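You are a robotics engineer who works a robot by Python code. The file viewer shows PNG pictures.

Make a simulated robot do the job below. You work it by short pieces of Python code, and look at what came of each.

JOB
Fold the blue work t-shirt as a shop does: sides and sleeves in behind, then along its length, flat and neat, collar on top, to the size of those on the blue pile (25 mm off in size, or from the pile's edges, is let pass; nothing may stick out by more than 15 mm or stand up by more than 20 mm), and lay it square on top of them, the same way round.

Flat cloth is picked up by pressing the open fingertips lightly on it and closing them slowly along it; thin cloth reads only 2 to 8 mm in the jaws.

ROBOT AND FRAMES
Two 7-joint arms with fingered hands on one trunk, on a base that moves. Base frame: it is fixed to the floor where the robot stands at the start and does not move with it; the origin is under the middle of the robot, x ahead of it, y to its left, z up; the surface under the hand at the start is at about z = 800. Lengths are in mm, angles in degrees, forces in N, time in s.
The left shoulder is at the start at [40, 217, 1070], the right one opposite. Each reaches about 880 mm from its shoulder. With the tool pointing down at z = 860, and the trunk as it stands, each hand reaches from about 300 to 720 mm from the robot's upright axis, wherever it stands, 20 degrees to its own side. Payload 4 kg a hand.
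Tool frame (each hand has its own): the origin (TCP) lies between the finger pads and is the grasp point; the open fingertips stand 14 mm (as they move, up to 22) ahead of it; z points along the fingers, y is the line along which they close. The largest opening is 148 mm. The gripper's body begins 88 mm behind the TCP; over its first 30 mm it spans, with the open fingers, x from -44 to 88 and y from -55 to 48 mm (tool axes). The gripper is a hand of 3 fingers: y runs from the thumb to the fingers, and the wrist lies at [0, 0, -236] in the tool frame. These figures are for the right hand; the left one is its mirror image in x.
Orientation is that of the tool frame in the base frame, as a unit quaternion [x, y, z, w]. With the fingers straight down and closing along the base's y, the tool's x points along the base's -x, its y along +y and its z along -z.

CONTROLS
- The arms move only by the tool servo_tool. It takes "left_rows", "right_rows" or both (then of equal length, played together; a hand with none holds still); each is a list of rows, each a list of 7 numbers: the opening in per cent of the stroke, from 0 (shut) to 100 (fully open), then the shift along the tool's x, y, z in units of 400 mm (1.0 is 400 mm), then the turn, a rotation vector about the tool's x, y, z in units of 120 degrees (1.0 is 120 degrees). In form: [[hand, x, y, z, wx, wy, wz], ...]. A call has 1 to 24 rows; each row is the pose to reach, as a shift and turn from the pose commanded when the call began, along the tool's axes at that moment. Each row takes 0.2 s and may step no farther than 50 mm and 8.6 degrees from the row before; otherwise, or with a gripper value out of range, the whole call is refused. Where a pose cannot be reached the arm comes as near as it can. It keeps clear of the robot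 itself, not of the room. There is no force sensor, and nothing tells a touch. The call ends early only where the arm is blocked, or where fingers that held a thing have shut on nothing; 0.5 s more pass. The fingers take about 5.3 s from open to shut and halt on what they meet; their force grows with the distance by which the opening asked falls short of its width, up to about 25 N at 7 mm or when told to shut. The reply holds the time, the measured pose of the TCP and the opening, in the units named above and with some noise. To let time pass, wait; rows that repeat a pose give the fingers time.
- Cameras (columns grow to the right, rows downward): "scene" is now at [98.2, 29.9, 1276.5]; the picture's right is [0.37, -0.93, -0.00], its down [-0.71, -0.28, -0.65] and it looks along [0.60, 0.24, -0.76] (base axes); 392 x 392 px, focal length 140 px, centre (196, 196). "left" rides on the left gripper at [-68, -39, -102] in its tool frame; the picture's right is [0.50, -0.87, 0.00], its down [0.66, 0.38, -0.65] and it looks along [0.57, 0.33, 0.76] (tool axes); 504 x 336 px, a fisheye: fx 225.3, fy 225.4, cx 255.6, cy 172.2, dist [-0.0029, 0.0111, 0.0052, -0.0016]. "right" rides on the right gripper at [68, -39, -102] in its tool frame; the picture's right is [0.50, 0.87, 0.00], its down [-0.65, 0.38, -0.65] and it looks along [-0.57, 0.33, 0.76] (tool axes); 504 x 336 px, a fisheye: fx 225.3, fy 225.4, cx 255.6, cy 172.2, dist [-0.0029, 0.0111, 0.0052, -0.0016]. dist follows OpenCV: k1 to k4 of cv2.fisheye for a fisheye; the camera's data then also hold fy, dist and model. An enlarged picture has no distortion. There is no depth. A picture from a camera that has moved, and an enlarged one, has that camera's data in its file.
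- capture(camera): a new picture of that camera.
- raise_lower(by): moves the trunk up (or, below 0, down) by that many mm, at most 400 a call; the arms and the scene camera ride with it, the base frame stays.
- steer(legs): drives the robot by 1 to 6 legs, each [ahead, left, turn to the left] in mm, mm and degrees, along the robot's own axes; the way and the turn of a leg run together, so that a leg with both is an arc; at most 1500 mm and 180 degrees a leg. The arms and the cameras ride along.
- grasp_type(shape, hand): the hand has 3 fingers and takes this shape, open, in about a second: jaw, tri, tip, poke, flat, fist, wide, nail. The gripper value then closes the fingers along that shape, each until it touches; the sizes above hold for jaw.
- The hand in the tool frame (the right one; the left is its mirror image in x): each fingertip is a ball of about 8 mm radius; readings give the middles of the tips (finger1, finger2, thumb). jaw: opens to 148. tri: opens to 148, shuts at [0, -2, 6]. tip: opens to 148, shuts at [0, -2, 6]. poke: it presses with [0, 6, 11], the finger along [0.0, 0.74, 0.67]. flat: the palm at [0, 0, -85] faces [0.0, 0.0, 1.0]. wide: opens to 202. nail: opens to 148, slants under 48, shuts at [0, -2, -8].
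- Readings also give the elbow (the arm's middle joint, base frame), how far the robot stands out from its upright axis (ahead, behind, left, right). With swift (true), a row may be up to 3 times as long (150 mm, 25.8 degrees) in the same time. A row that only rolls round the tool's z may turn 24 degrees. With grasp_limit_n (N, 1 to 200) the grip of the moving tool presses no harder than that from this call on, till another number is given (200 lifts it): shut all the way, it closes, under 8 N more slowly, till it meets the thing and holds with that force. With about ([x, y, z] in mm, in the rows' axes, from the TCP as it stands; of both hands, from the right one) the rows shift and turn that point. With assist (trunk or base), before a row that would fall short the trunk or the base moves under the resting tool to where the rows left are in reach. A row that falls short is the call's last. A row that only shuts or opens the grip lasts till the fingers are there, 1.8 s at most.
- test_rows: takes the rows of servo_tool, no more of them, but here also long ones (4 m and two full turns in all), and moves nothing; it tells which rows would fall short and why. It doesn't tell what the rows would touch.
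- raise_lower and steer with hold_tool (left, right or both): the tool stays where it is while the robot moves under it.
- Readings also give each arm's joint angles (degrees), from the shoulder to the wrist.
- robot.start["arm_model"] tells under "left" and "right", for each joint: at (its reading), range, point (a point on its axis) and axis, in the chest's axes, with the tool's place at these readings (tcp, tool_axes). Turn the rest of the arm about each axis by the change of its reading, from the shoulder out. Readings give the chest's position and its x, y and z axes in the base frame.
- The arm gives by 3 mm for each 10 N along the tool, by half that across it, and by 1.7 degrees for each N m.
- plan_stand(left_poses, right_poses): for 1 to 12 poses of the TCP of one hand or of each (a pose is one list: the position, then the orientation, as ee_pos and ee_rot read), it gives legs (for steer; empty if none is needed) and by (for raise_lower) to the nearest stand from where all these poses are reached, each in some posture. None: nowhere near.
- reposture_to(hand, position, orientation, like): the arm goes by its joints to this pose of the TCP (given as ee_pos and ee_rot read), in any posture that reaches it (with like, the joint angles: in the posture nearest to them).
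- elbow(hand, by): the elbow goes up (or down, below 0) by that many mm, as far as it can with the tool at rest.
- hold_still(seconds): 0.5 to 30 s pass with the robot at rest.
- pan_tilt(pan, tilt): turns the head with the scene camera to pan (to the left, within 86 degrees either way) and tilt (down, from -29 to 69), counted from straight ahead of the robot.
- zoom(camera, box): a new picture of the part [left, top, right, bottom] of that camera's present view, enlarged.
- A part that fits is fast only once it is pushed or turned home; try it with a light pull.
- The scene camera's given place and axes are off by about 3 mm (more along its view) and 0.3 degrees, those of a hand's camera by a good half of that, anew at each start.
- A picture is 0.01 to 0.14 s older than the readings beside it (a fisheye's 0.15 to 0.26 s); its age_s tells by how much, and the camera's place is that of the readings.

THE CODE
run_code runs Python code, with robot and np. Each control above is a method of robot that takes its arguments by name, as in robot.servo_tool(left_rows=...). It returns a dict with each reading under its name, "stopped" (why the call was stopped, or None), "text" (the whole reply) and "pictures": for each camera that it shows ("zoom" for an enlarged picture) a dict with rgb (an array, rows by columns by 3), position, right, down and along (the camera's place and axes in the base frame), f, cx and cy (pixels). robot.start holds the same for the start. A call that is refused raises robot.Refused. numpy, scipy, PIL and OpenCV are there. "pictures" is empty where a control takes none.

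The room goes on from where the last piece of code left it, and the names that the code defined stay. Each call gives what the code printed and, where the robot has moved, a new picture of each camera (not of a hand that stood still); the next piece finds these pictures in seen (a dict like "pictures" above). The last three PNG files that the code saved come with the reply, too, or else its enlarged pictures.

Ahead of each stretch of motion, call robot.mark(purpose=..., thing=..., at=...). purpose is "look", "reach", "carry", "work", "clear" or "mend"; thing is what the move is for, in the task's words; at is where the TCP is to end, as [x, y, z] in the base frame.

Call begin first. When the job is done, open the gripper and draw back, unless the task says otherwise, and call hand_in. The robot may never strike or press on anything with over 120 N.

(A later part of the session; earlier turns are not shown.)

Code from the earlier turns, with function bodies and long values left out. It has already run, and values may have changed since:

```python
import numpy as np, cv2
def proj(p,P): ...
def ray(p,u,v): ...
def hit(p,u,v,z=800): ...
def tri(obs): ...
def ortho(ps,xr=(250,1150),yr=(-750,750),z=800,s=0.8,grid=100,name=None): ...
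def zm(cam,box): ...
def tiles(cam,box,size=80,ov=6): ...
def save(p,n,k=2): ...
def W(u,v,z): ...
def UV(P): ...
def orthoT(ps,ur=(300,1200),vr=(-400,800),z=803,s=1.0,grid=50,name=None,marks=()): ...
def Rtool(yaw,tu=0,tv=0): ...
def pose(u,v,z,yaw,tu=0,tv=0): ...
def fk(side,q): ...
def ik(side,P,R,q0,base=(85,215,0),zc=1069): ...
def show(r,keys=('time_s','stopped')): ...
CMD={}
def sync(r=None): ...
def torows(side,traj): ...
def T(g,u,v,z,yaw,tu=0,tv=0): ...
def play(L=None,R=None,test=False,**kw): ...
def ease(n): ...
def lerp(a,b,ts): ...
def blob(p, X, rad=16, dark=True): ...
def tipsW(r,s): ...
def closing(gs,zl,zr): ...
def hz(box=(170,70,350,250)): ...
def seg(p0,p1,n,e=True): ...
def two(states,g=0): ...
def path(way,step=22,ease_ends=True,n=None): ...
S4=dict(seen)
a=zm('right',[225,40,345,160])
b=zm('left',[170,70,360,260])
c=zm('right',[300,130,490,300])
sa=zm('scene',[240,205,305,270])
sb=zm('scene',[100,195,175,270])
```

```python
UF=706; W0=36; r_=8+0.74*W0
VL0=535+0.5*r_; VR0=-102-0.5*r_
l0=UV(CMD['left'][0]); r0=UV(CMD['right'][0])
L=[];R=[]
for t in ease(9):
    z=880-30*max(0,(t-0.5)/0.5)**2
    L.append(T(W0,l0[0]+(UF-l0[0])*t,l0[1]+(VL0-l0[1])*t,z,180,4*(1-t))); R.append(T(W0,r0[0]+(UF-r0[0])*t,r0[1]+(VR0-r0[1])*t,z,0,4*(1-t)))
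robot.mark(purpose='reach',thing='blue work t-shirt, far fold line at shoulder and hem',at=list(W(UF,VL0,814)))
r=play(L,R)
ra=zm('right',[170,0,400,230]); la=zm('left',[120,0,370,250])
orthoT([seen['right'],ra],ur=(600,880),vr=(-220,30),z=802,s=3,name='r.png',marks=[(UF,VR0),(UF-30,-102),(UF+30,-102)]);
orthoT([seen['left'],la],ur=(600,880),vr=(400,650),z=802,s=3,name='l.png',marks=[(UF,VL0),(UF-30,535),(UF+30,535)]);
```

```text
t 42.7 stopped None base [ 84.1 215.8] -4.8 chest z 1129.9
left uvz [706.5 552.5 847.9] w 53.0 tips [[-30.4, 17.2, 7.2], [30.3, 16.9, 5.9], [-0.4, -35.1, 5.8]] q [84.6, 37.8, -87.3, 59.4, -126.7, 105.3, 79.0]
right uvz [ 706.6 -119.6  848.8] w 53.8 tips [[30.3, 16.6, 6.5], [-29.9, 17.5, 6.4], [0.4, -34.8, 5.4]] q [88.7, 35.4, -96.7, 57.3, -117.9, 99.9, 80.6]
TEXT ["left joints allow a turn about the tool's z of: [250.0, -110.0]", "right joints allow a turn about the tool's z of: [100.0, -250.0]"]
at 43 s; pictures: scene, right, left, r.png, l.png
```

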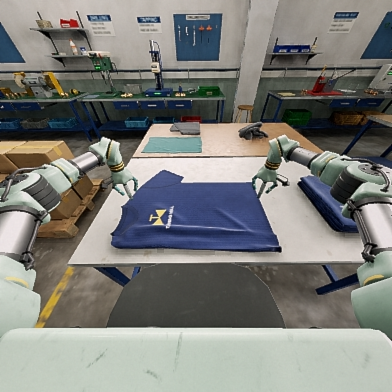

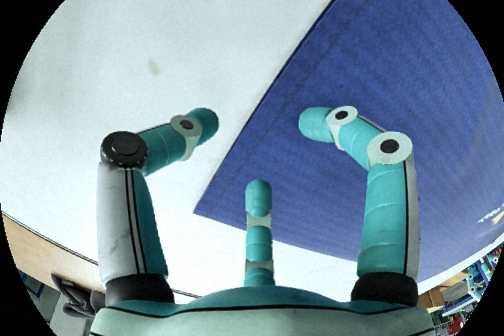

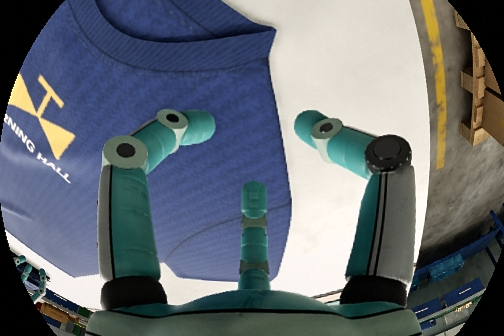

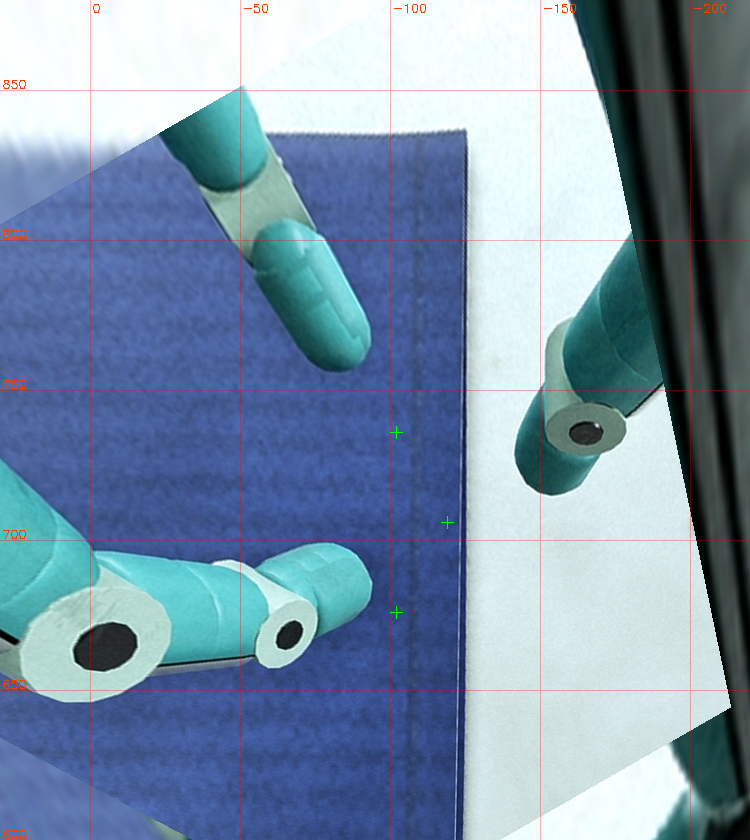

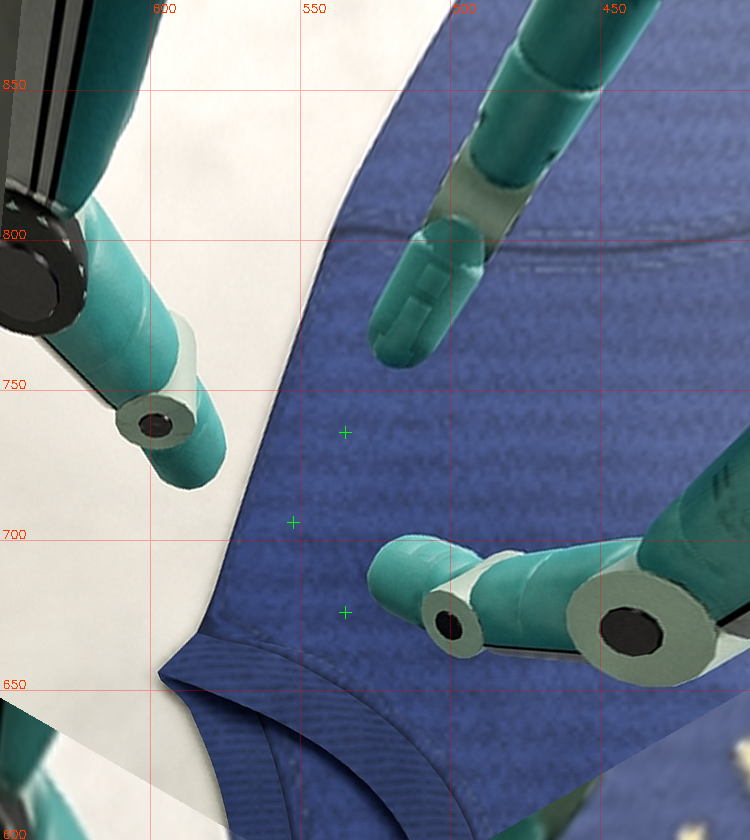

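```python
UL,UR=722,708; VL0=538+0.5*r_
l0=UV(CMD['left'][0]); r0=UV(CMD['right'][0])
L=[];R=[]
for t,z in ((0.6,836),(0.95,824),(1,817),(1,814.3)):
    L.append(T(W0,l0[0]+(UL-l0[0])*t,l0[1]+(VL0-l0[1])*t,z+0.6,180)); R.append(T(W0,r0[0]+(UR-r0[0])*t,VR0,z,0))
r=play(L,R); print(tipsW(r,'left'),tipsW(r,'right'))
```

```text
t 43.8 stopped None base [ 84.2 215.8] -4.8 chest z 1130.0
left uvz [722.5 555.3 816.4] w 53.3 tips [[-30.4, 17.2, 7.2], [30.3, 16.9, 5.9], [-0.4, -35.1, 5.8]] q [81.6, 33.6, -86.7, 49.7, -125.8, 101.3, 75.4]
right uvz [ 708.3 -119.2  816.2] w 54.1 tips [[30.3, 16.6, 6.5], [-29.9, 17.5, 6.4], [0.4, -34.8, 5.4]] q [85.1, 34.2, -95.9, 54.7, -117.8, 96.3, 81.0]
TEXT ["left joints allow a turn about the tool's z of: [250.0, -110.0]", "right joints allow a turn about the tool's z of: [100.0, -250.0]"]
[[692.1 538.1 809.2]
 [752.8 538.4 810.5]
 [722.1 590.4 810.5]] [[ 678.1 -102.5  809.7]
 [ 738.3 -101.8  809.8]
 [ 707.8 -154.   810.9]]
at 44 s; pictures: scene, right, left
```

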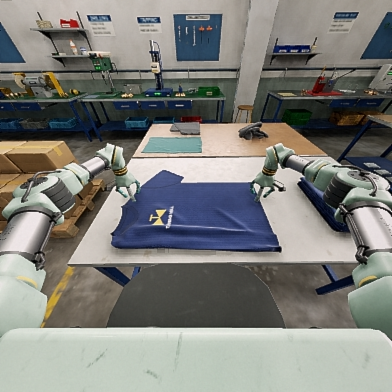

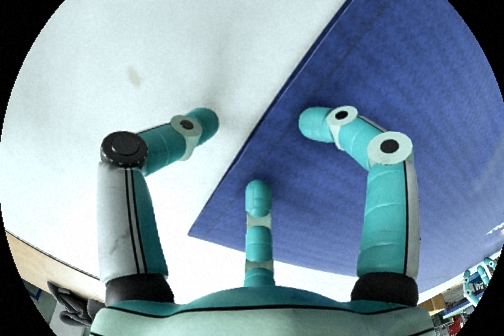

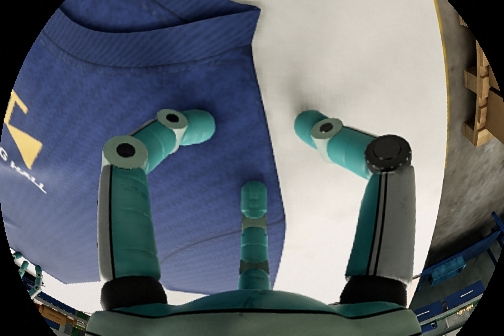

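```python
robot.mark(purpose='work',thing='blue work t-shirt, pinch the far fold line',at=list(W(UL,543,814)))
def closing(gs,zl,zr):
    L=[];R=[]
    for g in gs:
        sh=0.5*0.74*(W0-max(g,3))
        L.append(T(g,UL,VL0-sh,zl,180)); R.append(T(g,UR,VR0+sh,zr,0))
    return L,R
r=play(*closing([36,36]+list(np.linspace(36,20,6)[1:]),813.2,813.0))
print(tipsW(r,'left'),tipsW(r,'right'))
hz();
```

```text
t 46.5 stopped None base [ 84.1 215.8] -4.8 chest z 1130.0
left uvz [721.7 549.8 816.2] w 31.7 tips [[-21.3, 13.0, 6.0], [22.0, 13.0, 6.0], [-0.2, -23.3, 6.2]] q [81.5, 33.3, -86.7, 50.3, -126.0, 101.2, 76.4]
right uvz [ 708.8 -113.7  816.2] w 31.7 tips [[20.7, 13.4, 5.5], [-22.5, 13.3, 6.2], [0.3, -22.7, 5.5]] q [84.9, 33.8, -95.6, 54.7, -117.7, 96.2, 81.5]
TEXT ["left joints allow a turn about the tool's z of: [250.0, -100.0]", "right joints allow a turn about the tool's z of: [110.0, -250.0]"]
[[700.4 536.7 810.2]
 [743.7 536.8 810.3]
 [721.4 573.1 810. ]] [[ 688.2 -100.2  810.7]
 [ 731.4 -100.5  810.1]
 [ 708.4 -136.4  810.7]]
at 47 s; pictures: scene, right, left, hz.png
```

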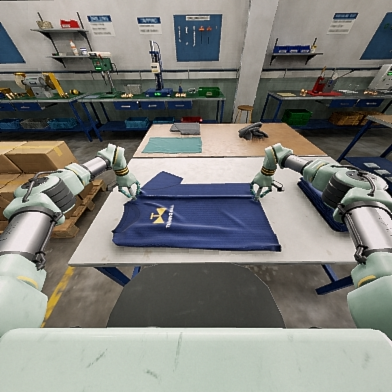

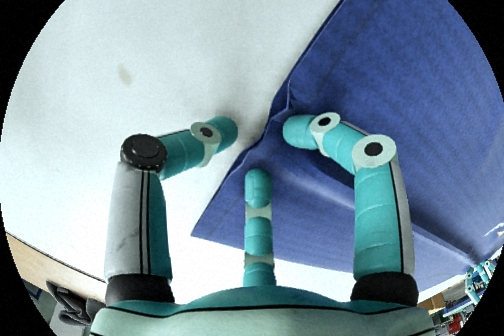

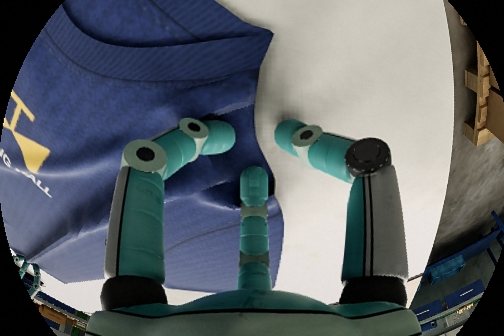

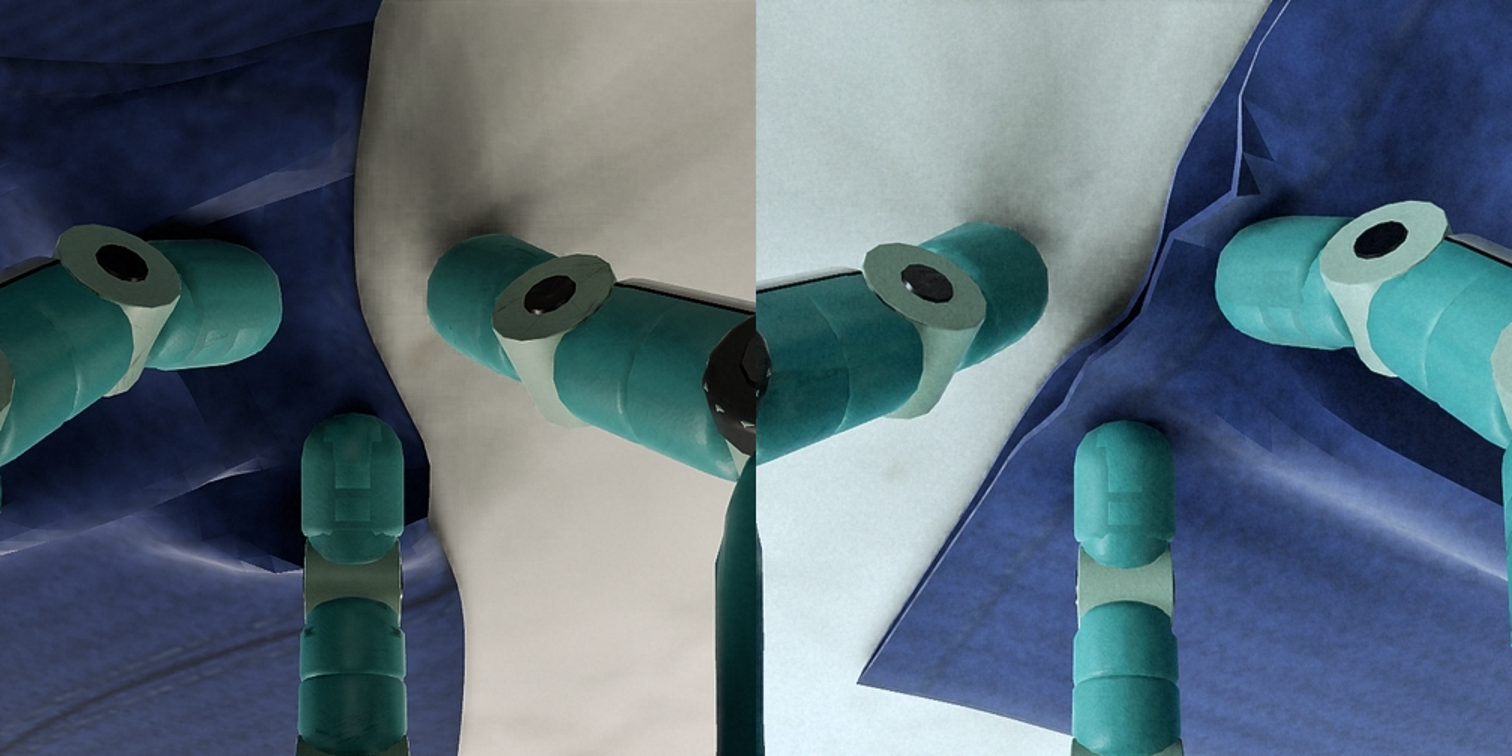

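```python
r=play(*closing(list(np.linspace(20,0,6)[1:])+[0,0],813.6,813.4))
print(tipsW(r,'left'),tipsW(r,'right'))
hz();
save(zm('scene',[100,140,300,280]),'s.png',3)
```

```text
t 48.4 stopped None base [ 84.1 215.8] -4.8 chest z 1129.9
left uvz [721.1 543.8 814.6] w 6.8 tips [[-6.8, 0.7, 3.0], [8.8, 5.1, 4.0], [-0.2, -6.1, 4.4]] q [81.3, 33.3, -86.7, 51.5, -126.2, 101.3, 77.6]
right uvz [ 708.5 -106.4  814.2] w 9.1 tips [[7.9, 5.1, 4.5], [-8.2, 2.8, 3.1], [-0.4, -7.4, 4.2]] q [84.8, 33.4, -95.7, 55.5, -117.9, 96.2, 82.5]
TEXT ["left joints allow a turn about the tool's z of: [250.0, -100.0]", "right joints allow a turn about the tool's z of: [110.0, -250.0]"]
[[714.3 543.1 811.6]
 [729.9 538.7 810.6]
 [720.9 549.9 810.2]] [[ 700.6 -101.3  809.7]
 [ 716.7 -103.6  811.1]
 [ 708.9 -113.8  810. ]]
at 49 s; pictures: scene, right, left, hz.png, s.png
```

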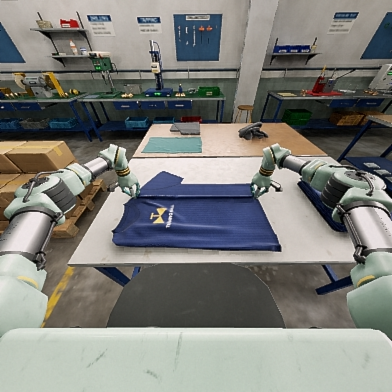

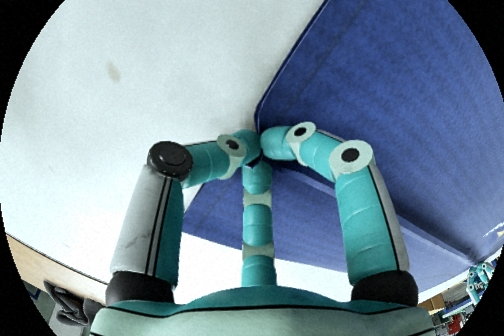

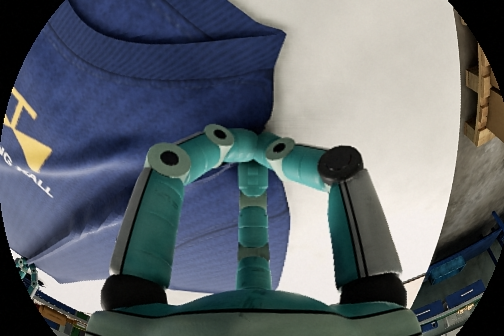

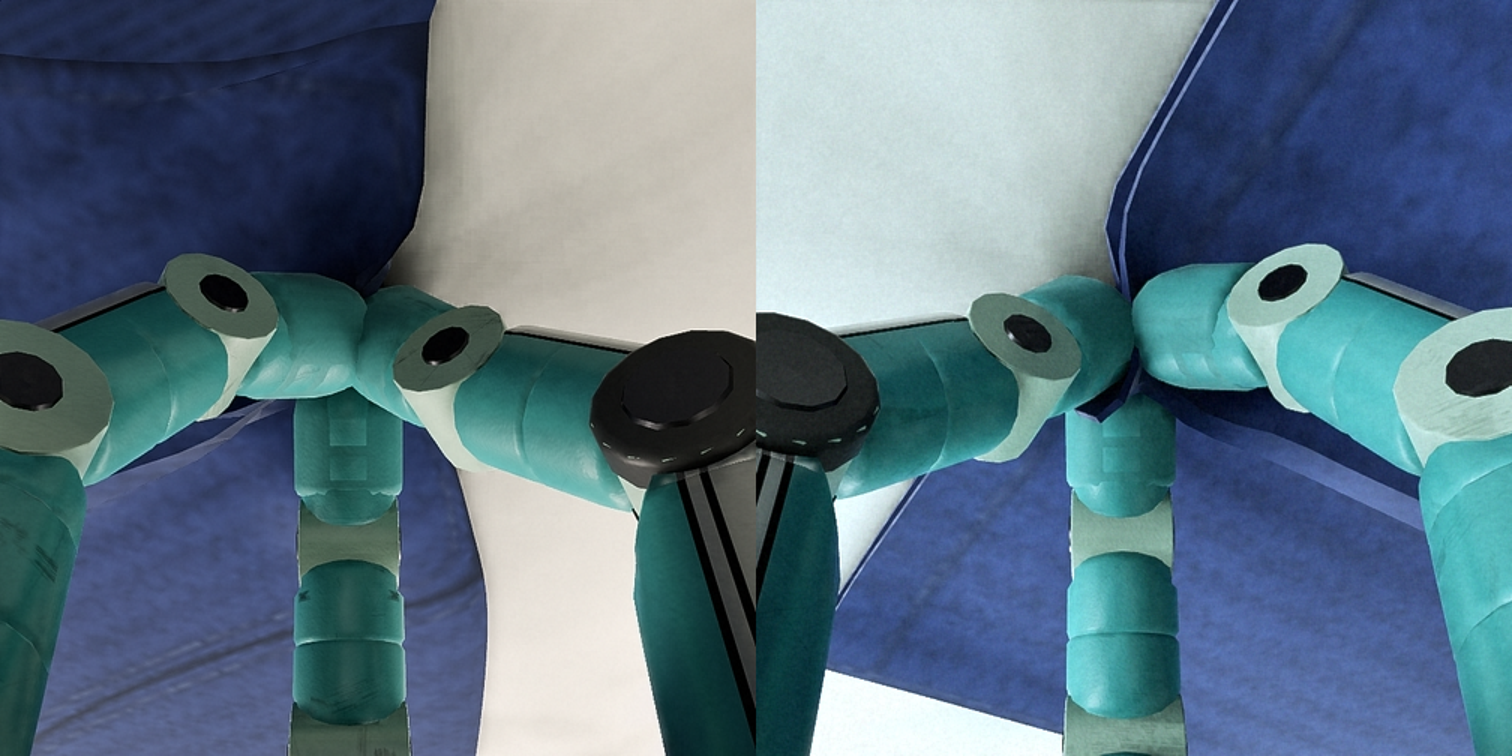

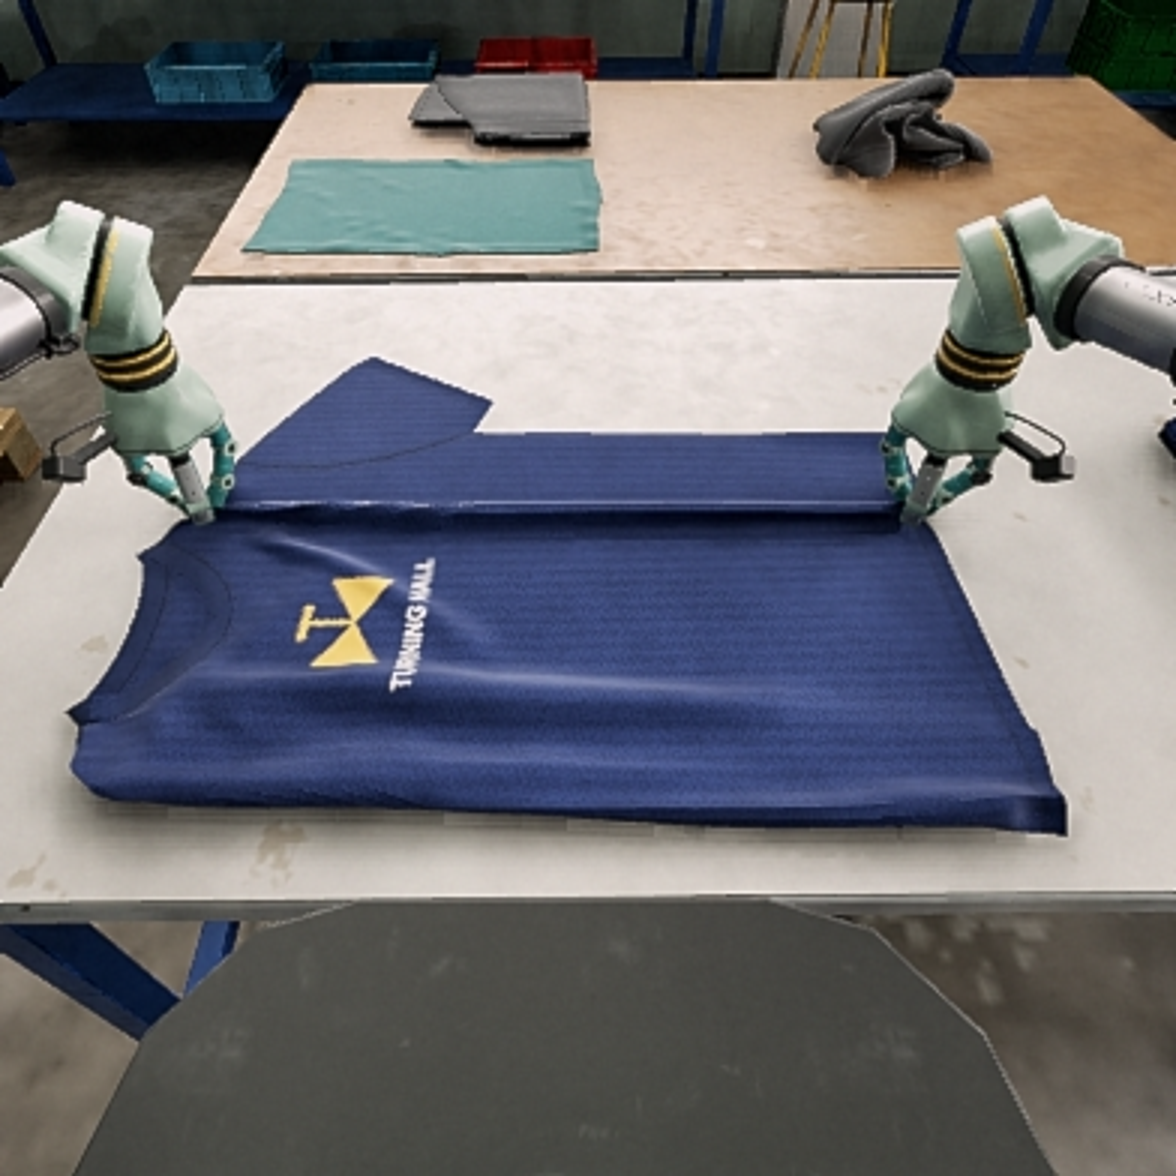

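```python
Tn=tiles('scene',[65,150,330,280],72); orthoT(Tn,ur=(330,1000),vr=(-250,700),s=1.25,name='t.png');
VL=VL0-0.37*33; VR=VR0+0.37*33
def two2(states,g=0):
    # uL,zL,uR,zR,tilt,spread
    return [T(g,s[0],VL+s[5],s[1],180,s[4]) for s in states],[T(g,s[2],VR-s[5],s[3],0,s[4]) for s in states]
robot.mark(purpose='work',thing='blue work t-shirt, fold the far side and sleeve in behind',at=list(W(695,VL,822)))
st=[(UL-du,813.6+dz,UR-du,813.4+dz,0,sp) for du,dz,sp in ((2,6,0),(8,18,1),(15,34,2),(22,52,3),(27,64,3))]
r=play(*two2(st))
hz();
save(zm('scene',[100,140,300,280]),'s.png',3)
```

```text
t 50.4 stopped None base [ 84.1 215.8] -4.8 chest z 1129.9
left uvz [694.5 546.1 877.1] w 6.5 tips [[-6.8, 0.7, 3.0], [8.8, 5.1, 4.0], [-0.2, -6.1, 4.4]] q [87.7, 39.9, -88.1, 65.3, -126.7, 108.6, 81.3]
right uvz [ 681.4 -110.3  877.3] w 8.6 tips [[7.7, 4.4, 1.7], [-8.4, 2.9, 3.8], [-0.4, -7.4, 4.2]] q [91.9, 39.8, -96.8, 68.7, -118.8, 102.8, 86.2]
TEXT ["left joints allow a turn about the tool's z of: [250.0, -110.0]", "right joints allow a turn about the tool's z of: [90.0, -260.0]"]
at 51 s; pictures: scene, right, left, t.png, hz.png, s.png
```

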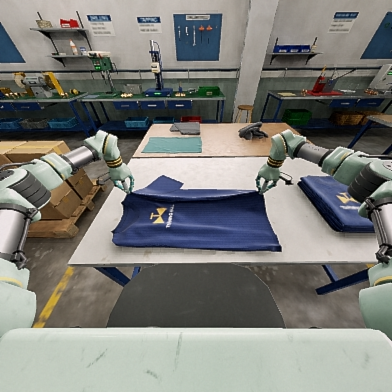

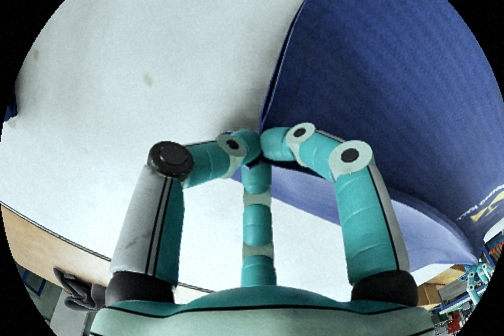

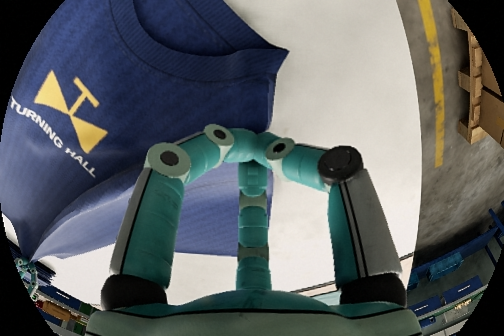

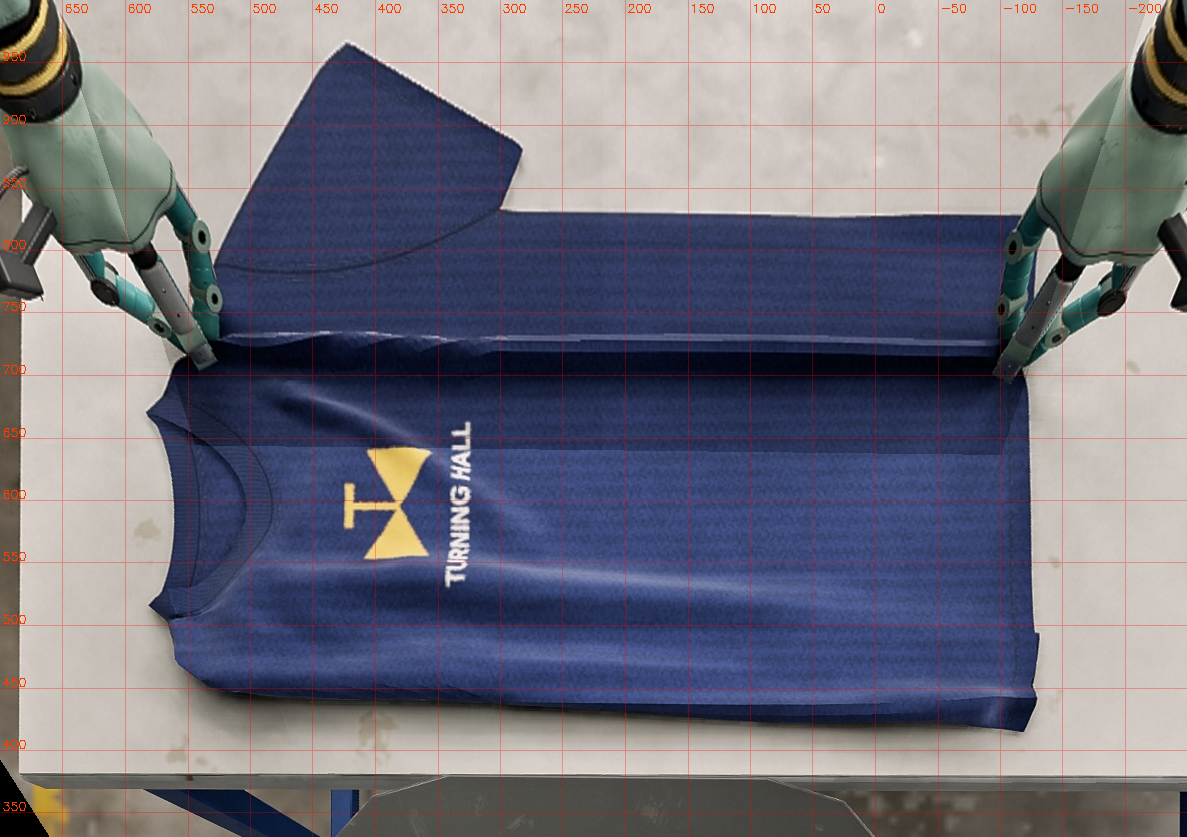

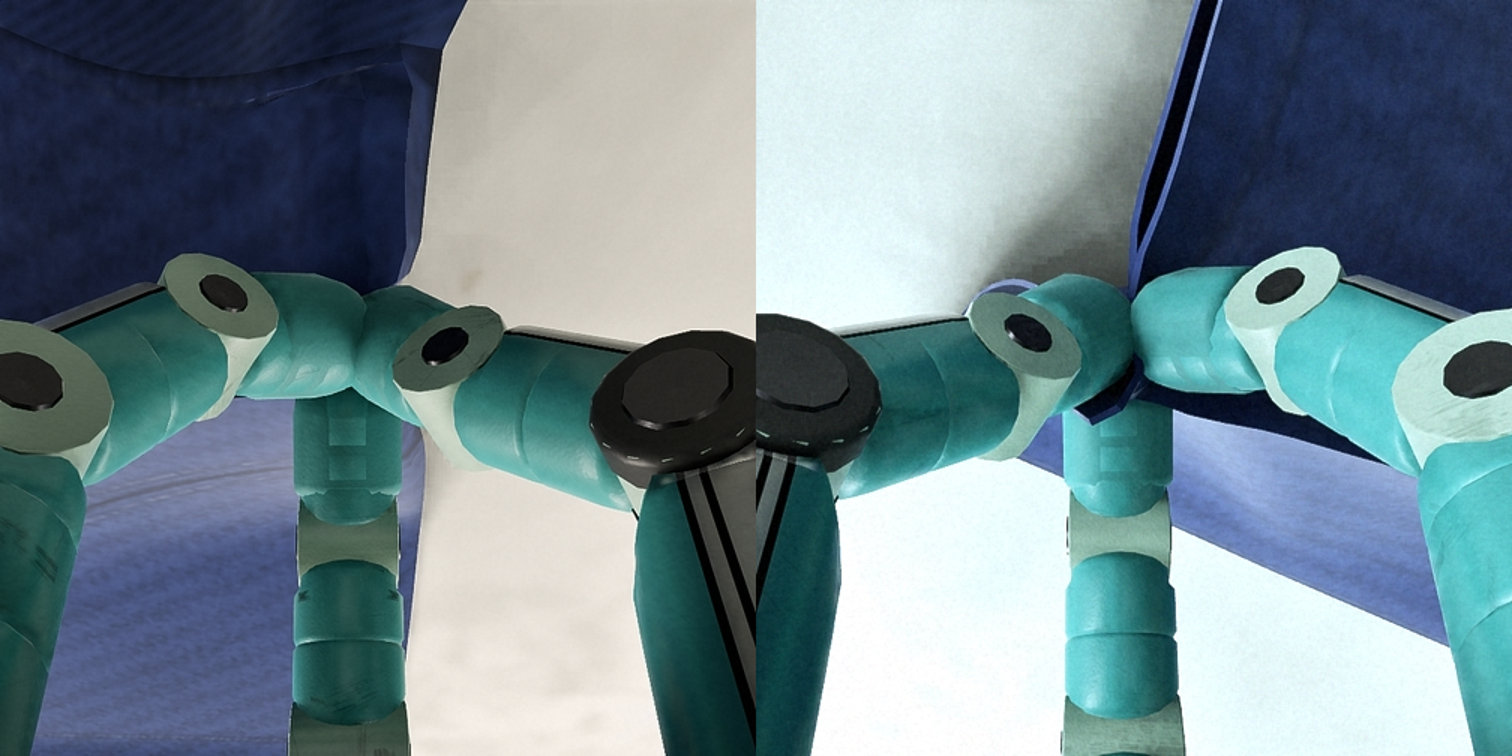

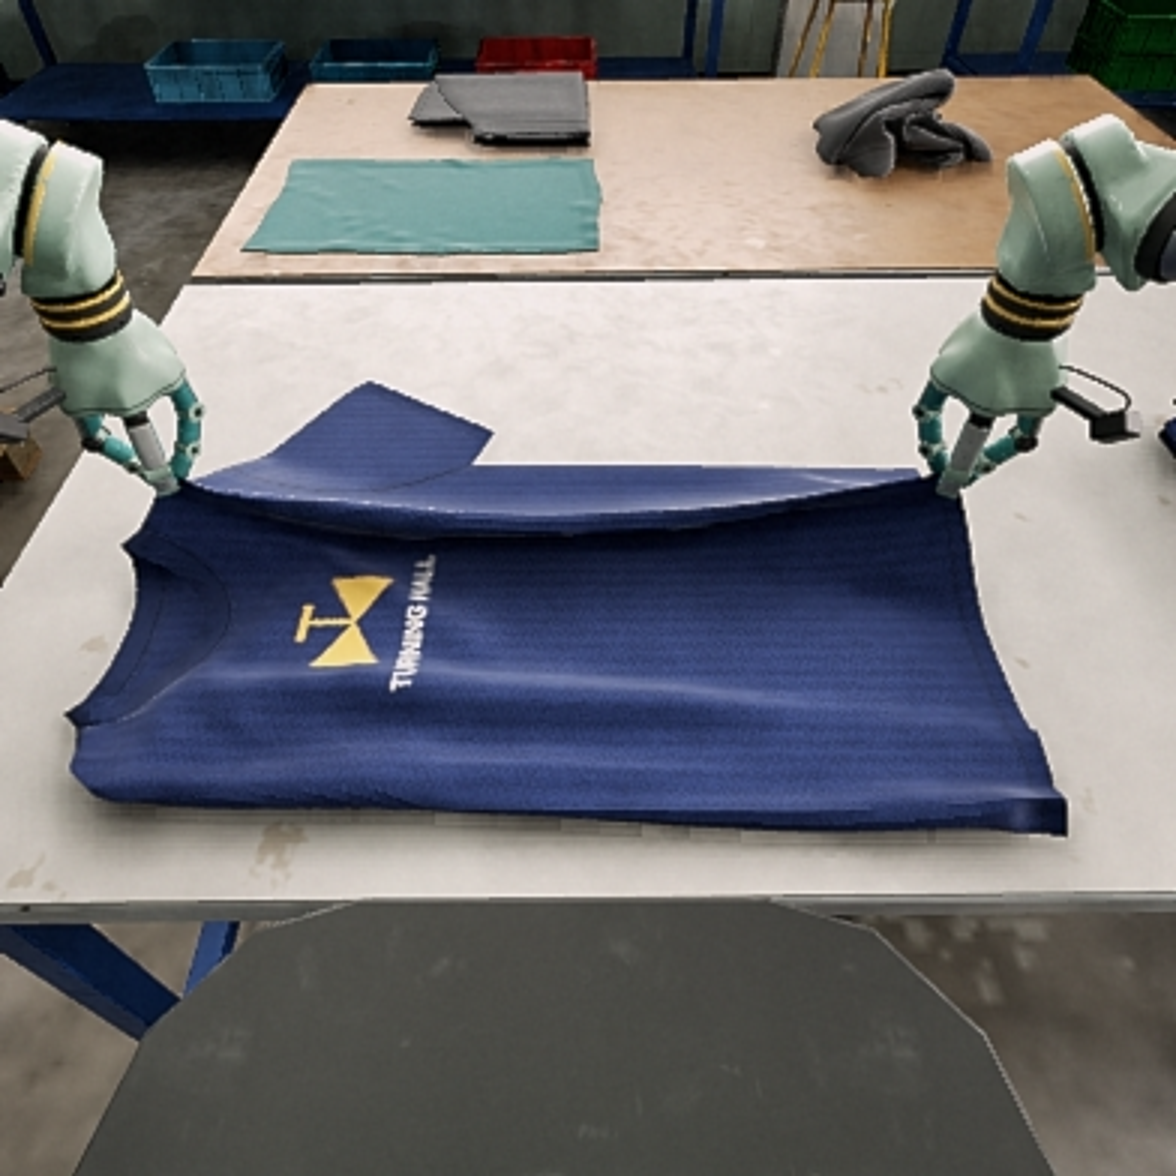

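```python
st=[]
n=18
for t in ease(n):
    th=np.radians(14.7+(88-14.7)*t); rl=256+(266-256)*min(1,t*2); rr=268+2*t
    thr=np.radians(13.6+(86-13.6)*t)
    st.append((447+rl*np.cos(th),812+rl*np.sin(th),420+rr*np.cos(thr),814+rr*np.sin(thr)-8*t,0,3+2*min(1,t*3)))
print(st[0],st[-1])
t_=play(*two2(st),test=True)
if 'every row' in t_['text']:
    r=play(*two2(st))
    save(zm('left',[20,0,360,300]),'a.png'); save(zm('right',[160,0,500,300]),'b.png')
    save(zm('scene',[40,60,352,300]),'s.png',3)
```

```text
(np.float64(692.348049638708), np.float64(887.3050212319991), np.float64(677.7652029396468), np.float64(887.3332888384709), 0, np.float64(3.1934156378600824)) (np.float64(456.2832661228653), np.float64(1077.8379599870796), np.float64(438.8342479109138), np.float64(1075.3422935701526), 0, 5)
every row is in reach
left fingertips at the last pose, as now bent (base frame): [[492.0, 508.0, 1075.0], [507.0, 503.0, 1074.0], [500.0, 514.0, 1074.0]]
right fingertips at the last pose, as now bent (base frame): [[421.0, -142.0, 1073.0], [436.0, -145.0, 1072.0], [428.0, -154.0, 1072.0]]
t 55.4 stopped None base [ 84.1 215.8] -4.8 chest z 1129.9
left uvz [ 455.9  548.2 1077.8] w 6.5 tips [[-6.8, 0.7, 3.0], [8.8, 5.1, 4.0], [-0.2, -6.1, 4.4]] q [116.4, 65.3, -85.9, 117.4, -120.7, 140.4, 93.0]
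right uvz [ 439.6 -111.5 1075.3] w 8.6 tips [[7.7, 4.4, 1.7], [-8.4, 2.9, 3.8], [-0.4, -7.4, 4.2]] q [122.1, 65.0, -92.8, 120.0, -114.0, 133.6, 98.4]
TEXT ["left joints allow a turn about the tool's z of: [270.0, -90.0]", "right joints allow a turn about the tool's z of: [90.0, -270.0]"]
at 57 s; pictures: scene, right, left, a.png, b.png, s.png
```

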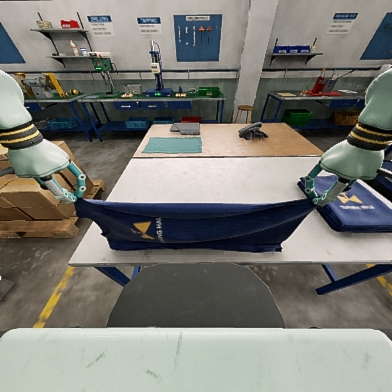

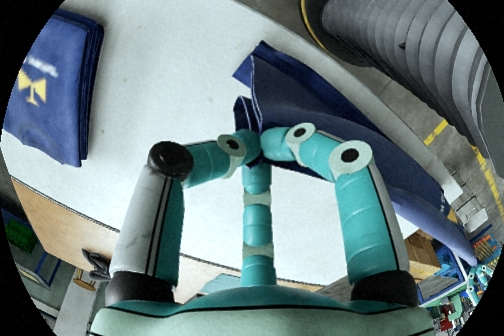

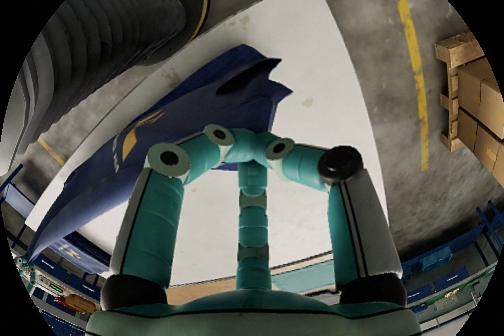

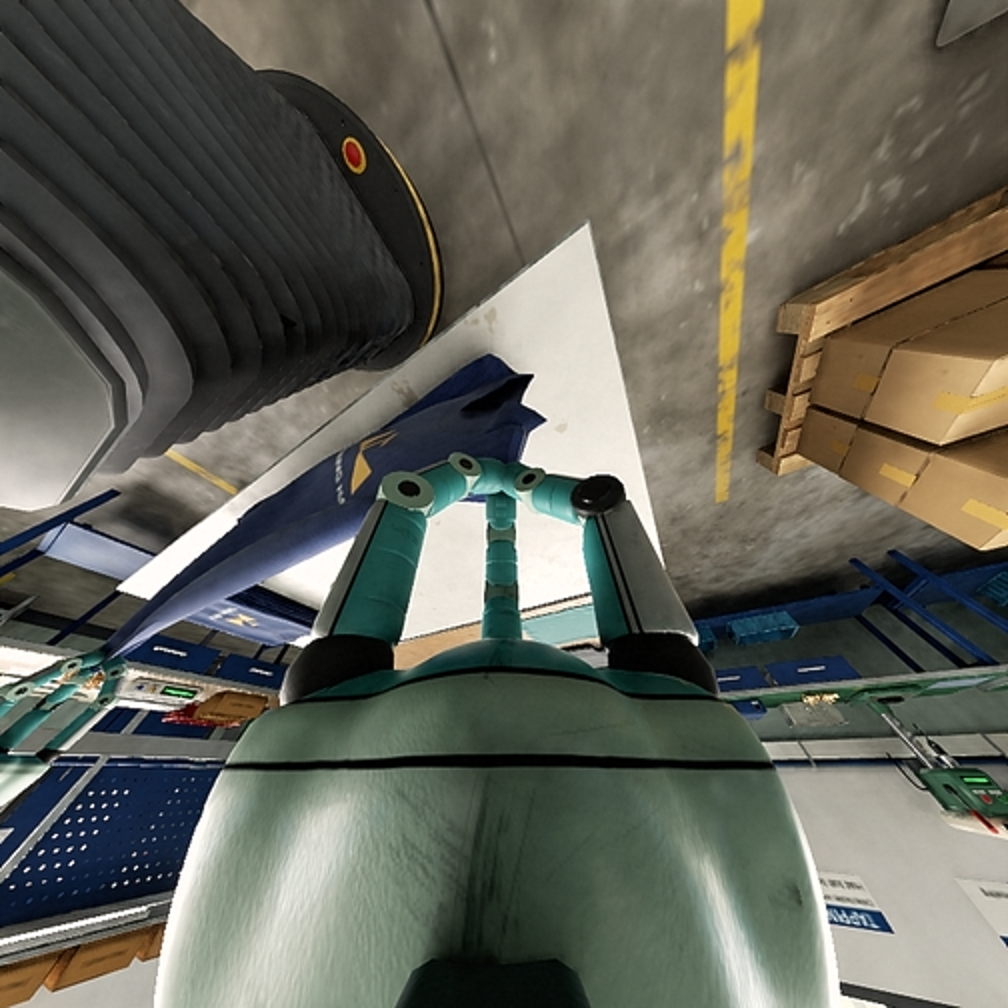

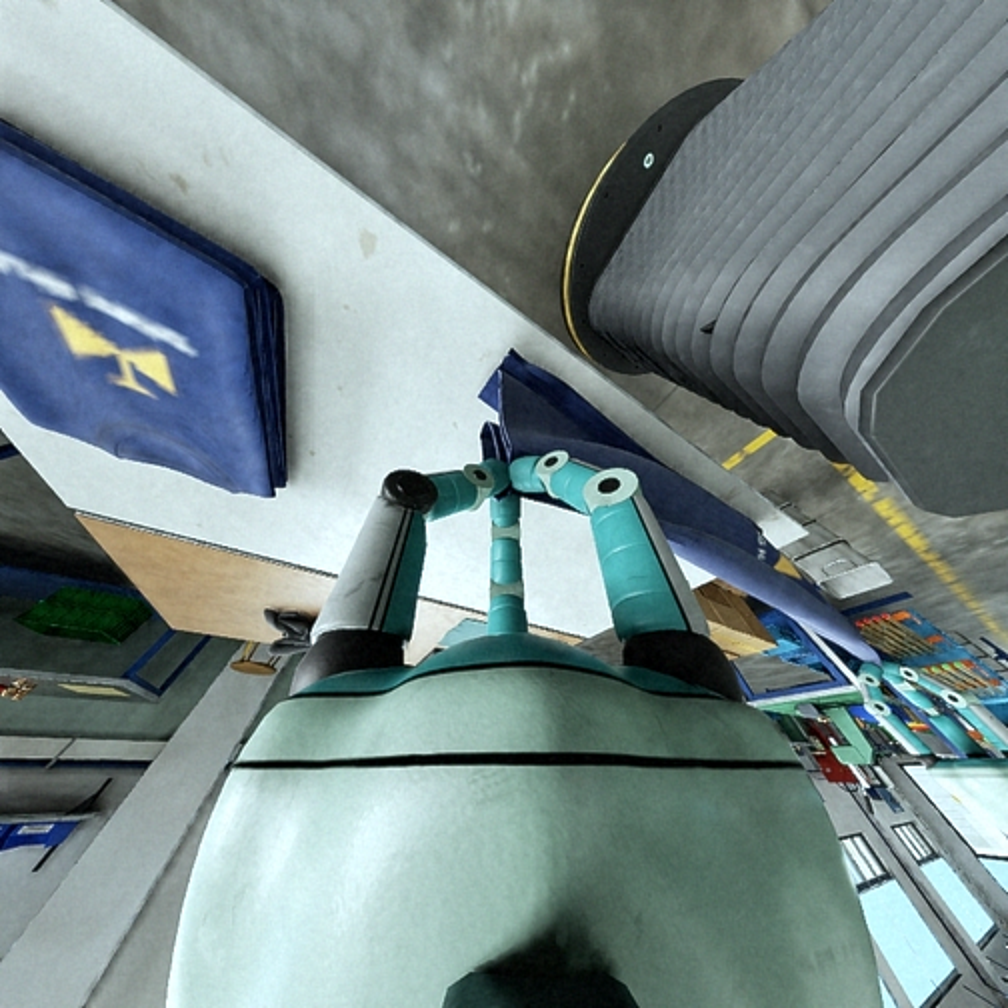

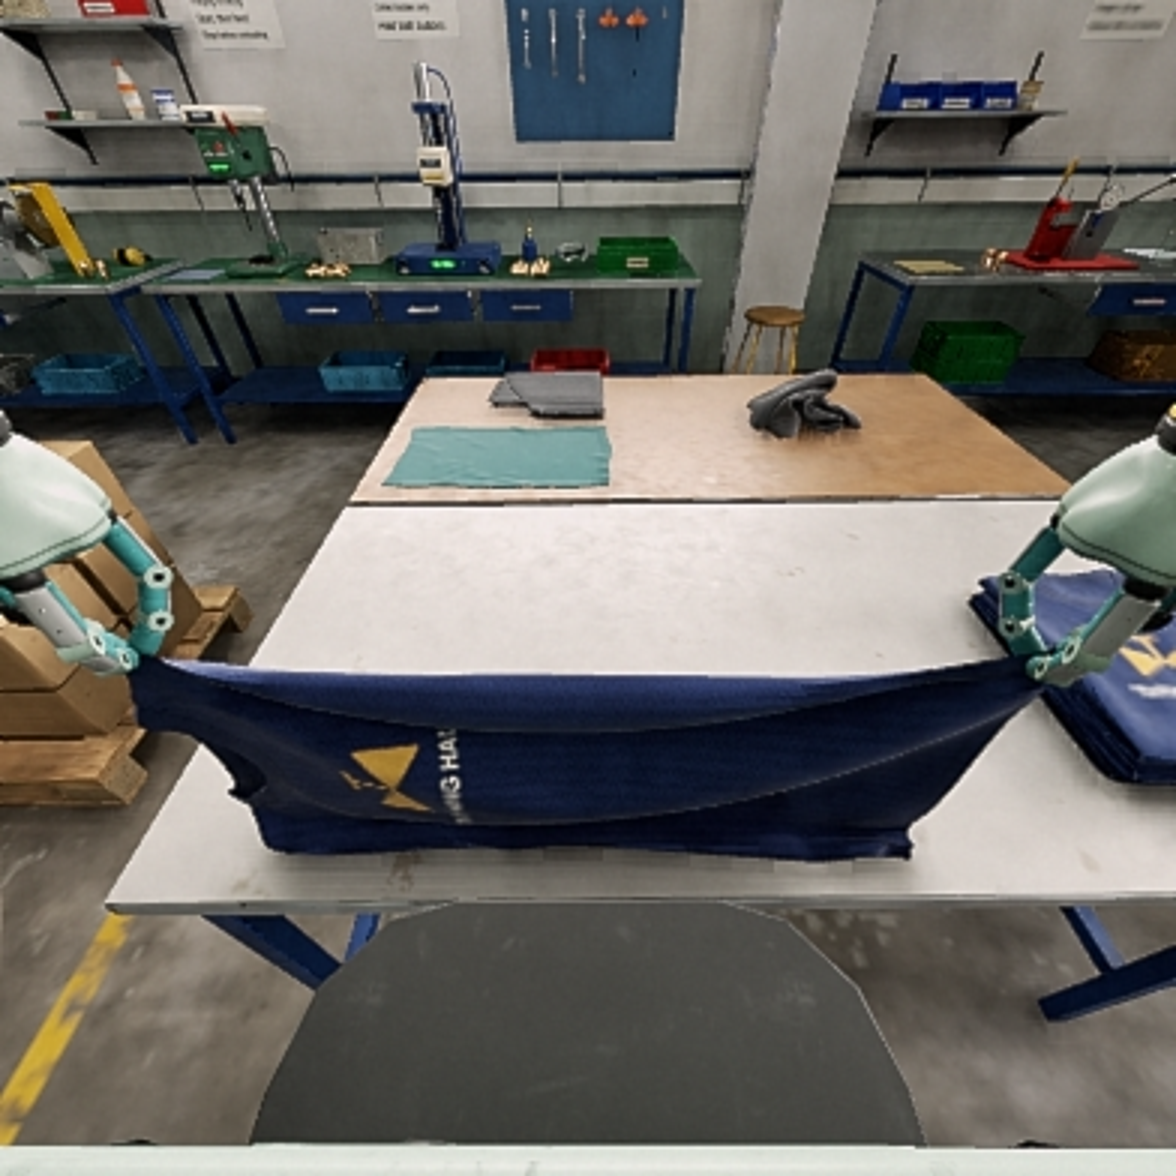

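```python
a=zm('left',[170,100,310,240]); save(a,'a.png')
b=zm('right',[210,30,340,160]); save(b,'b.png')
c=zm('right',[270,130,440,280]); save(c,'c.png')
SP=dict(seen)
pq=zm('right',[0,5,130,180])
for nm,P in [('sleeve1 tip',W(680,425,803)),('sleeve2 tip',W(490,425,810)),('armpit1',W(540,300,803))]:
    print(nm,proj(a,P)*2,proj(c,P)*2)
```

```text
sleeve1 tip [635.6 540.3] [424.  544.7]
sleeve2 tip [277.3  87.5] [685.6 392.5]
armpit1 [ 65.1 399.2] [467.6 361.9]
at 61 s; pictures: a.png, b.png, c.png
```

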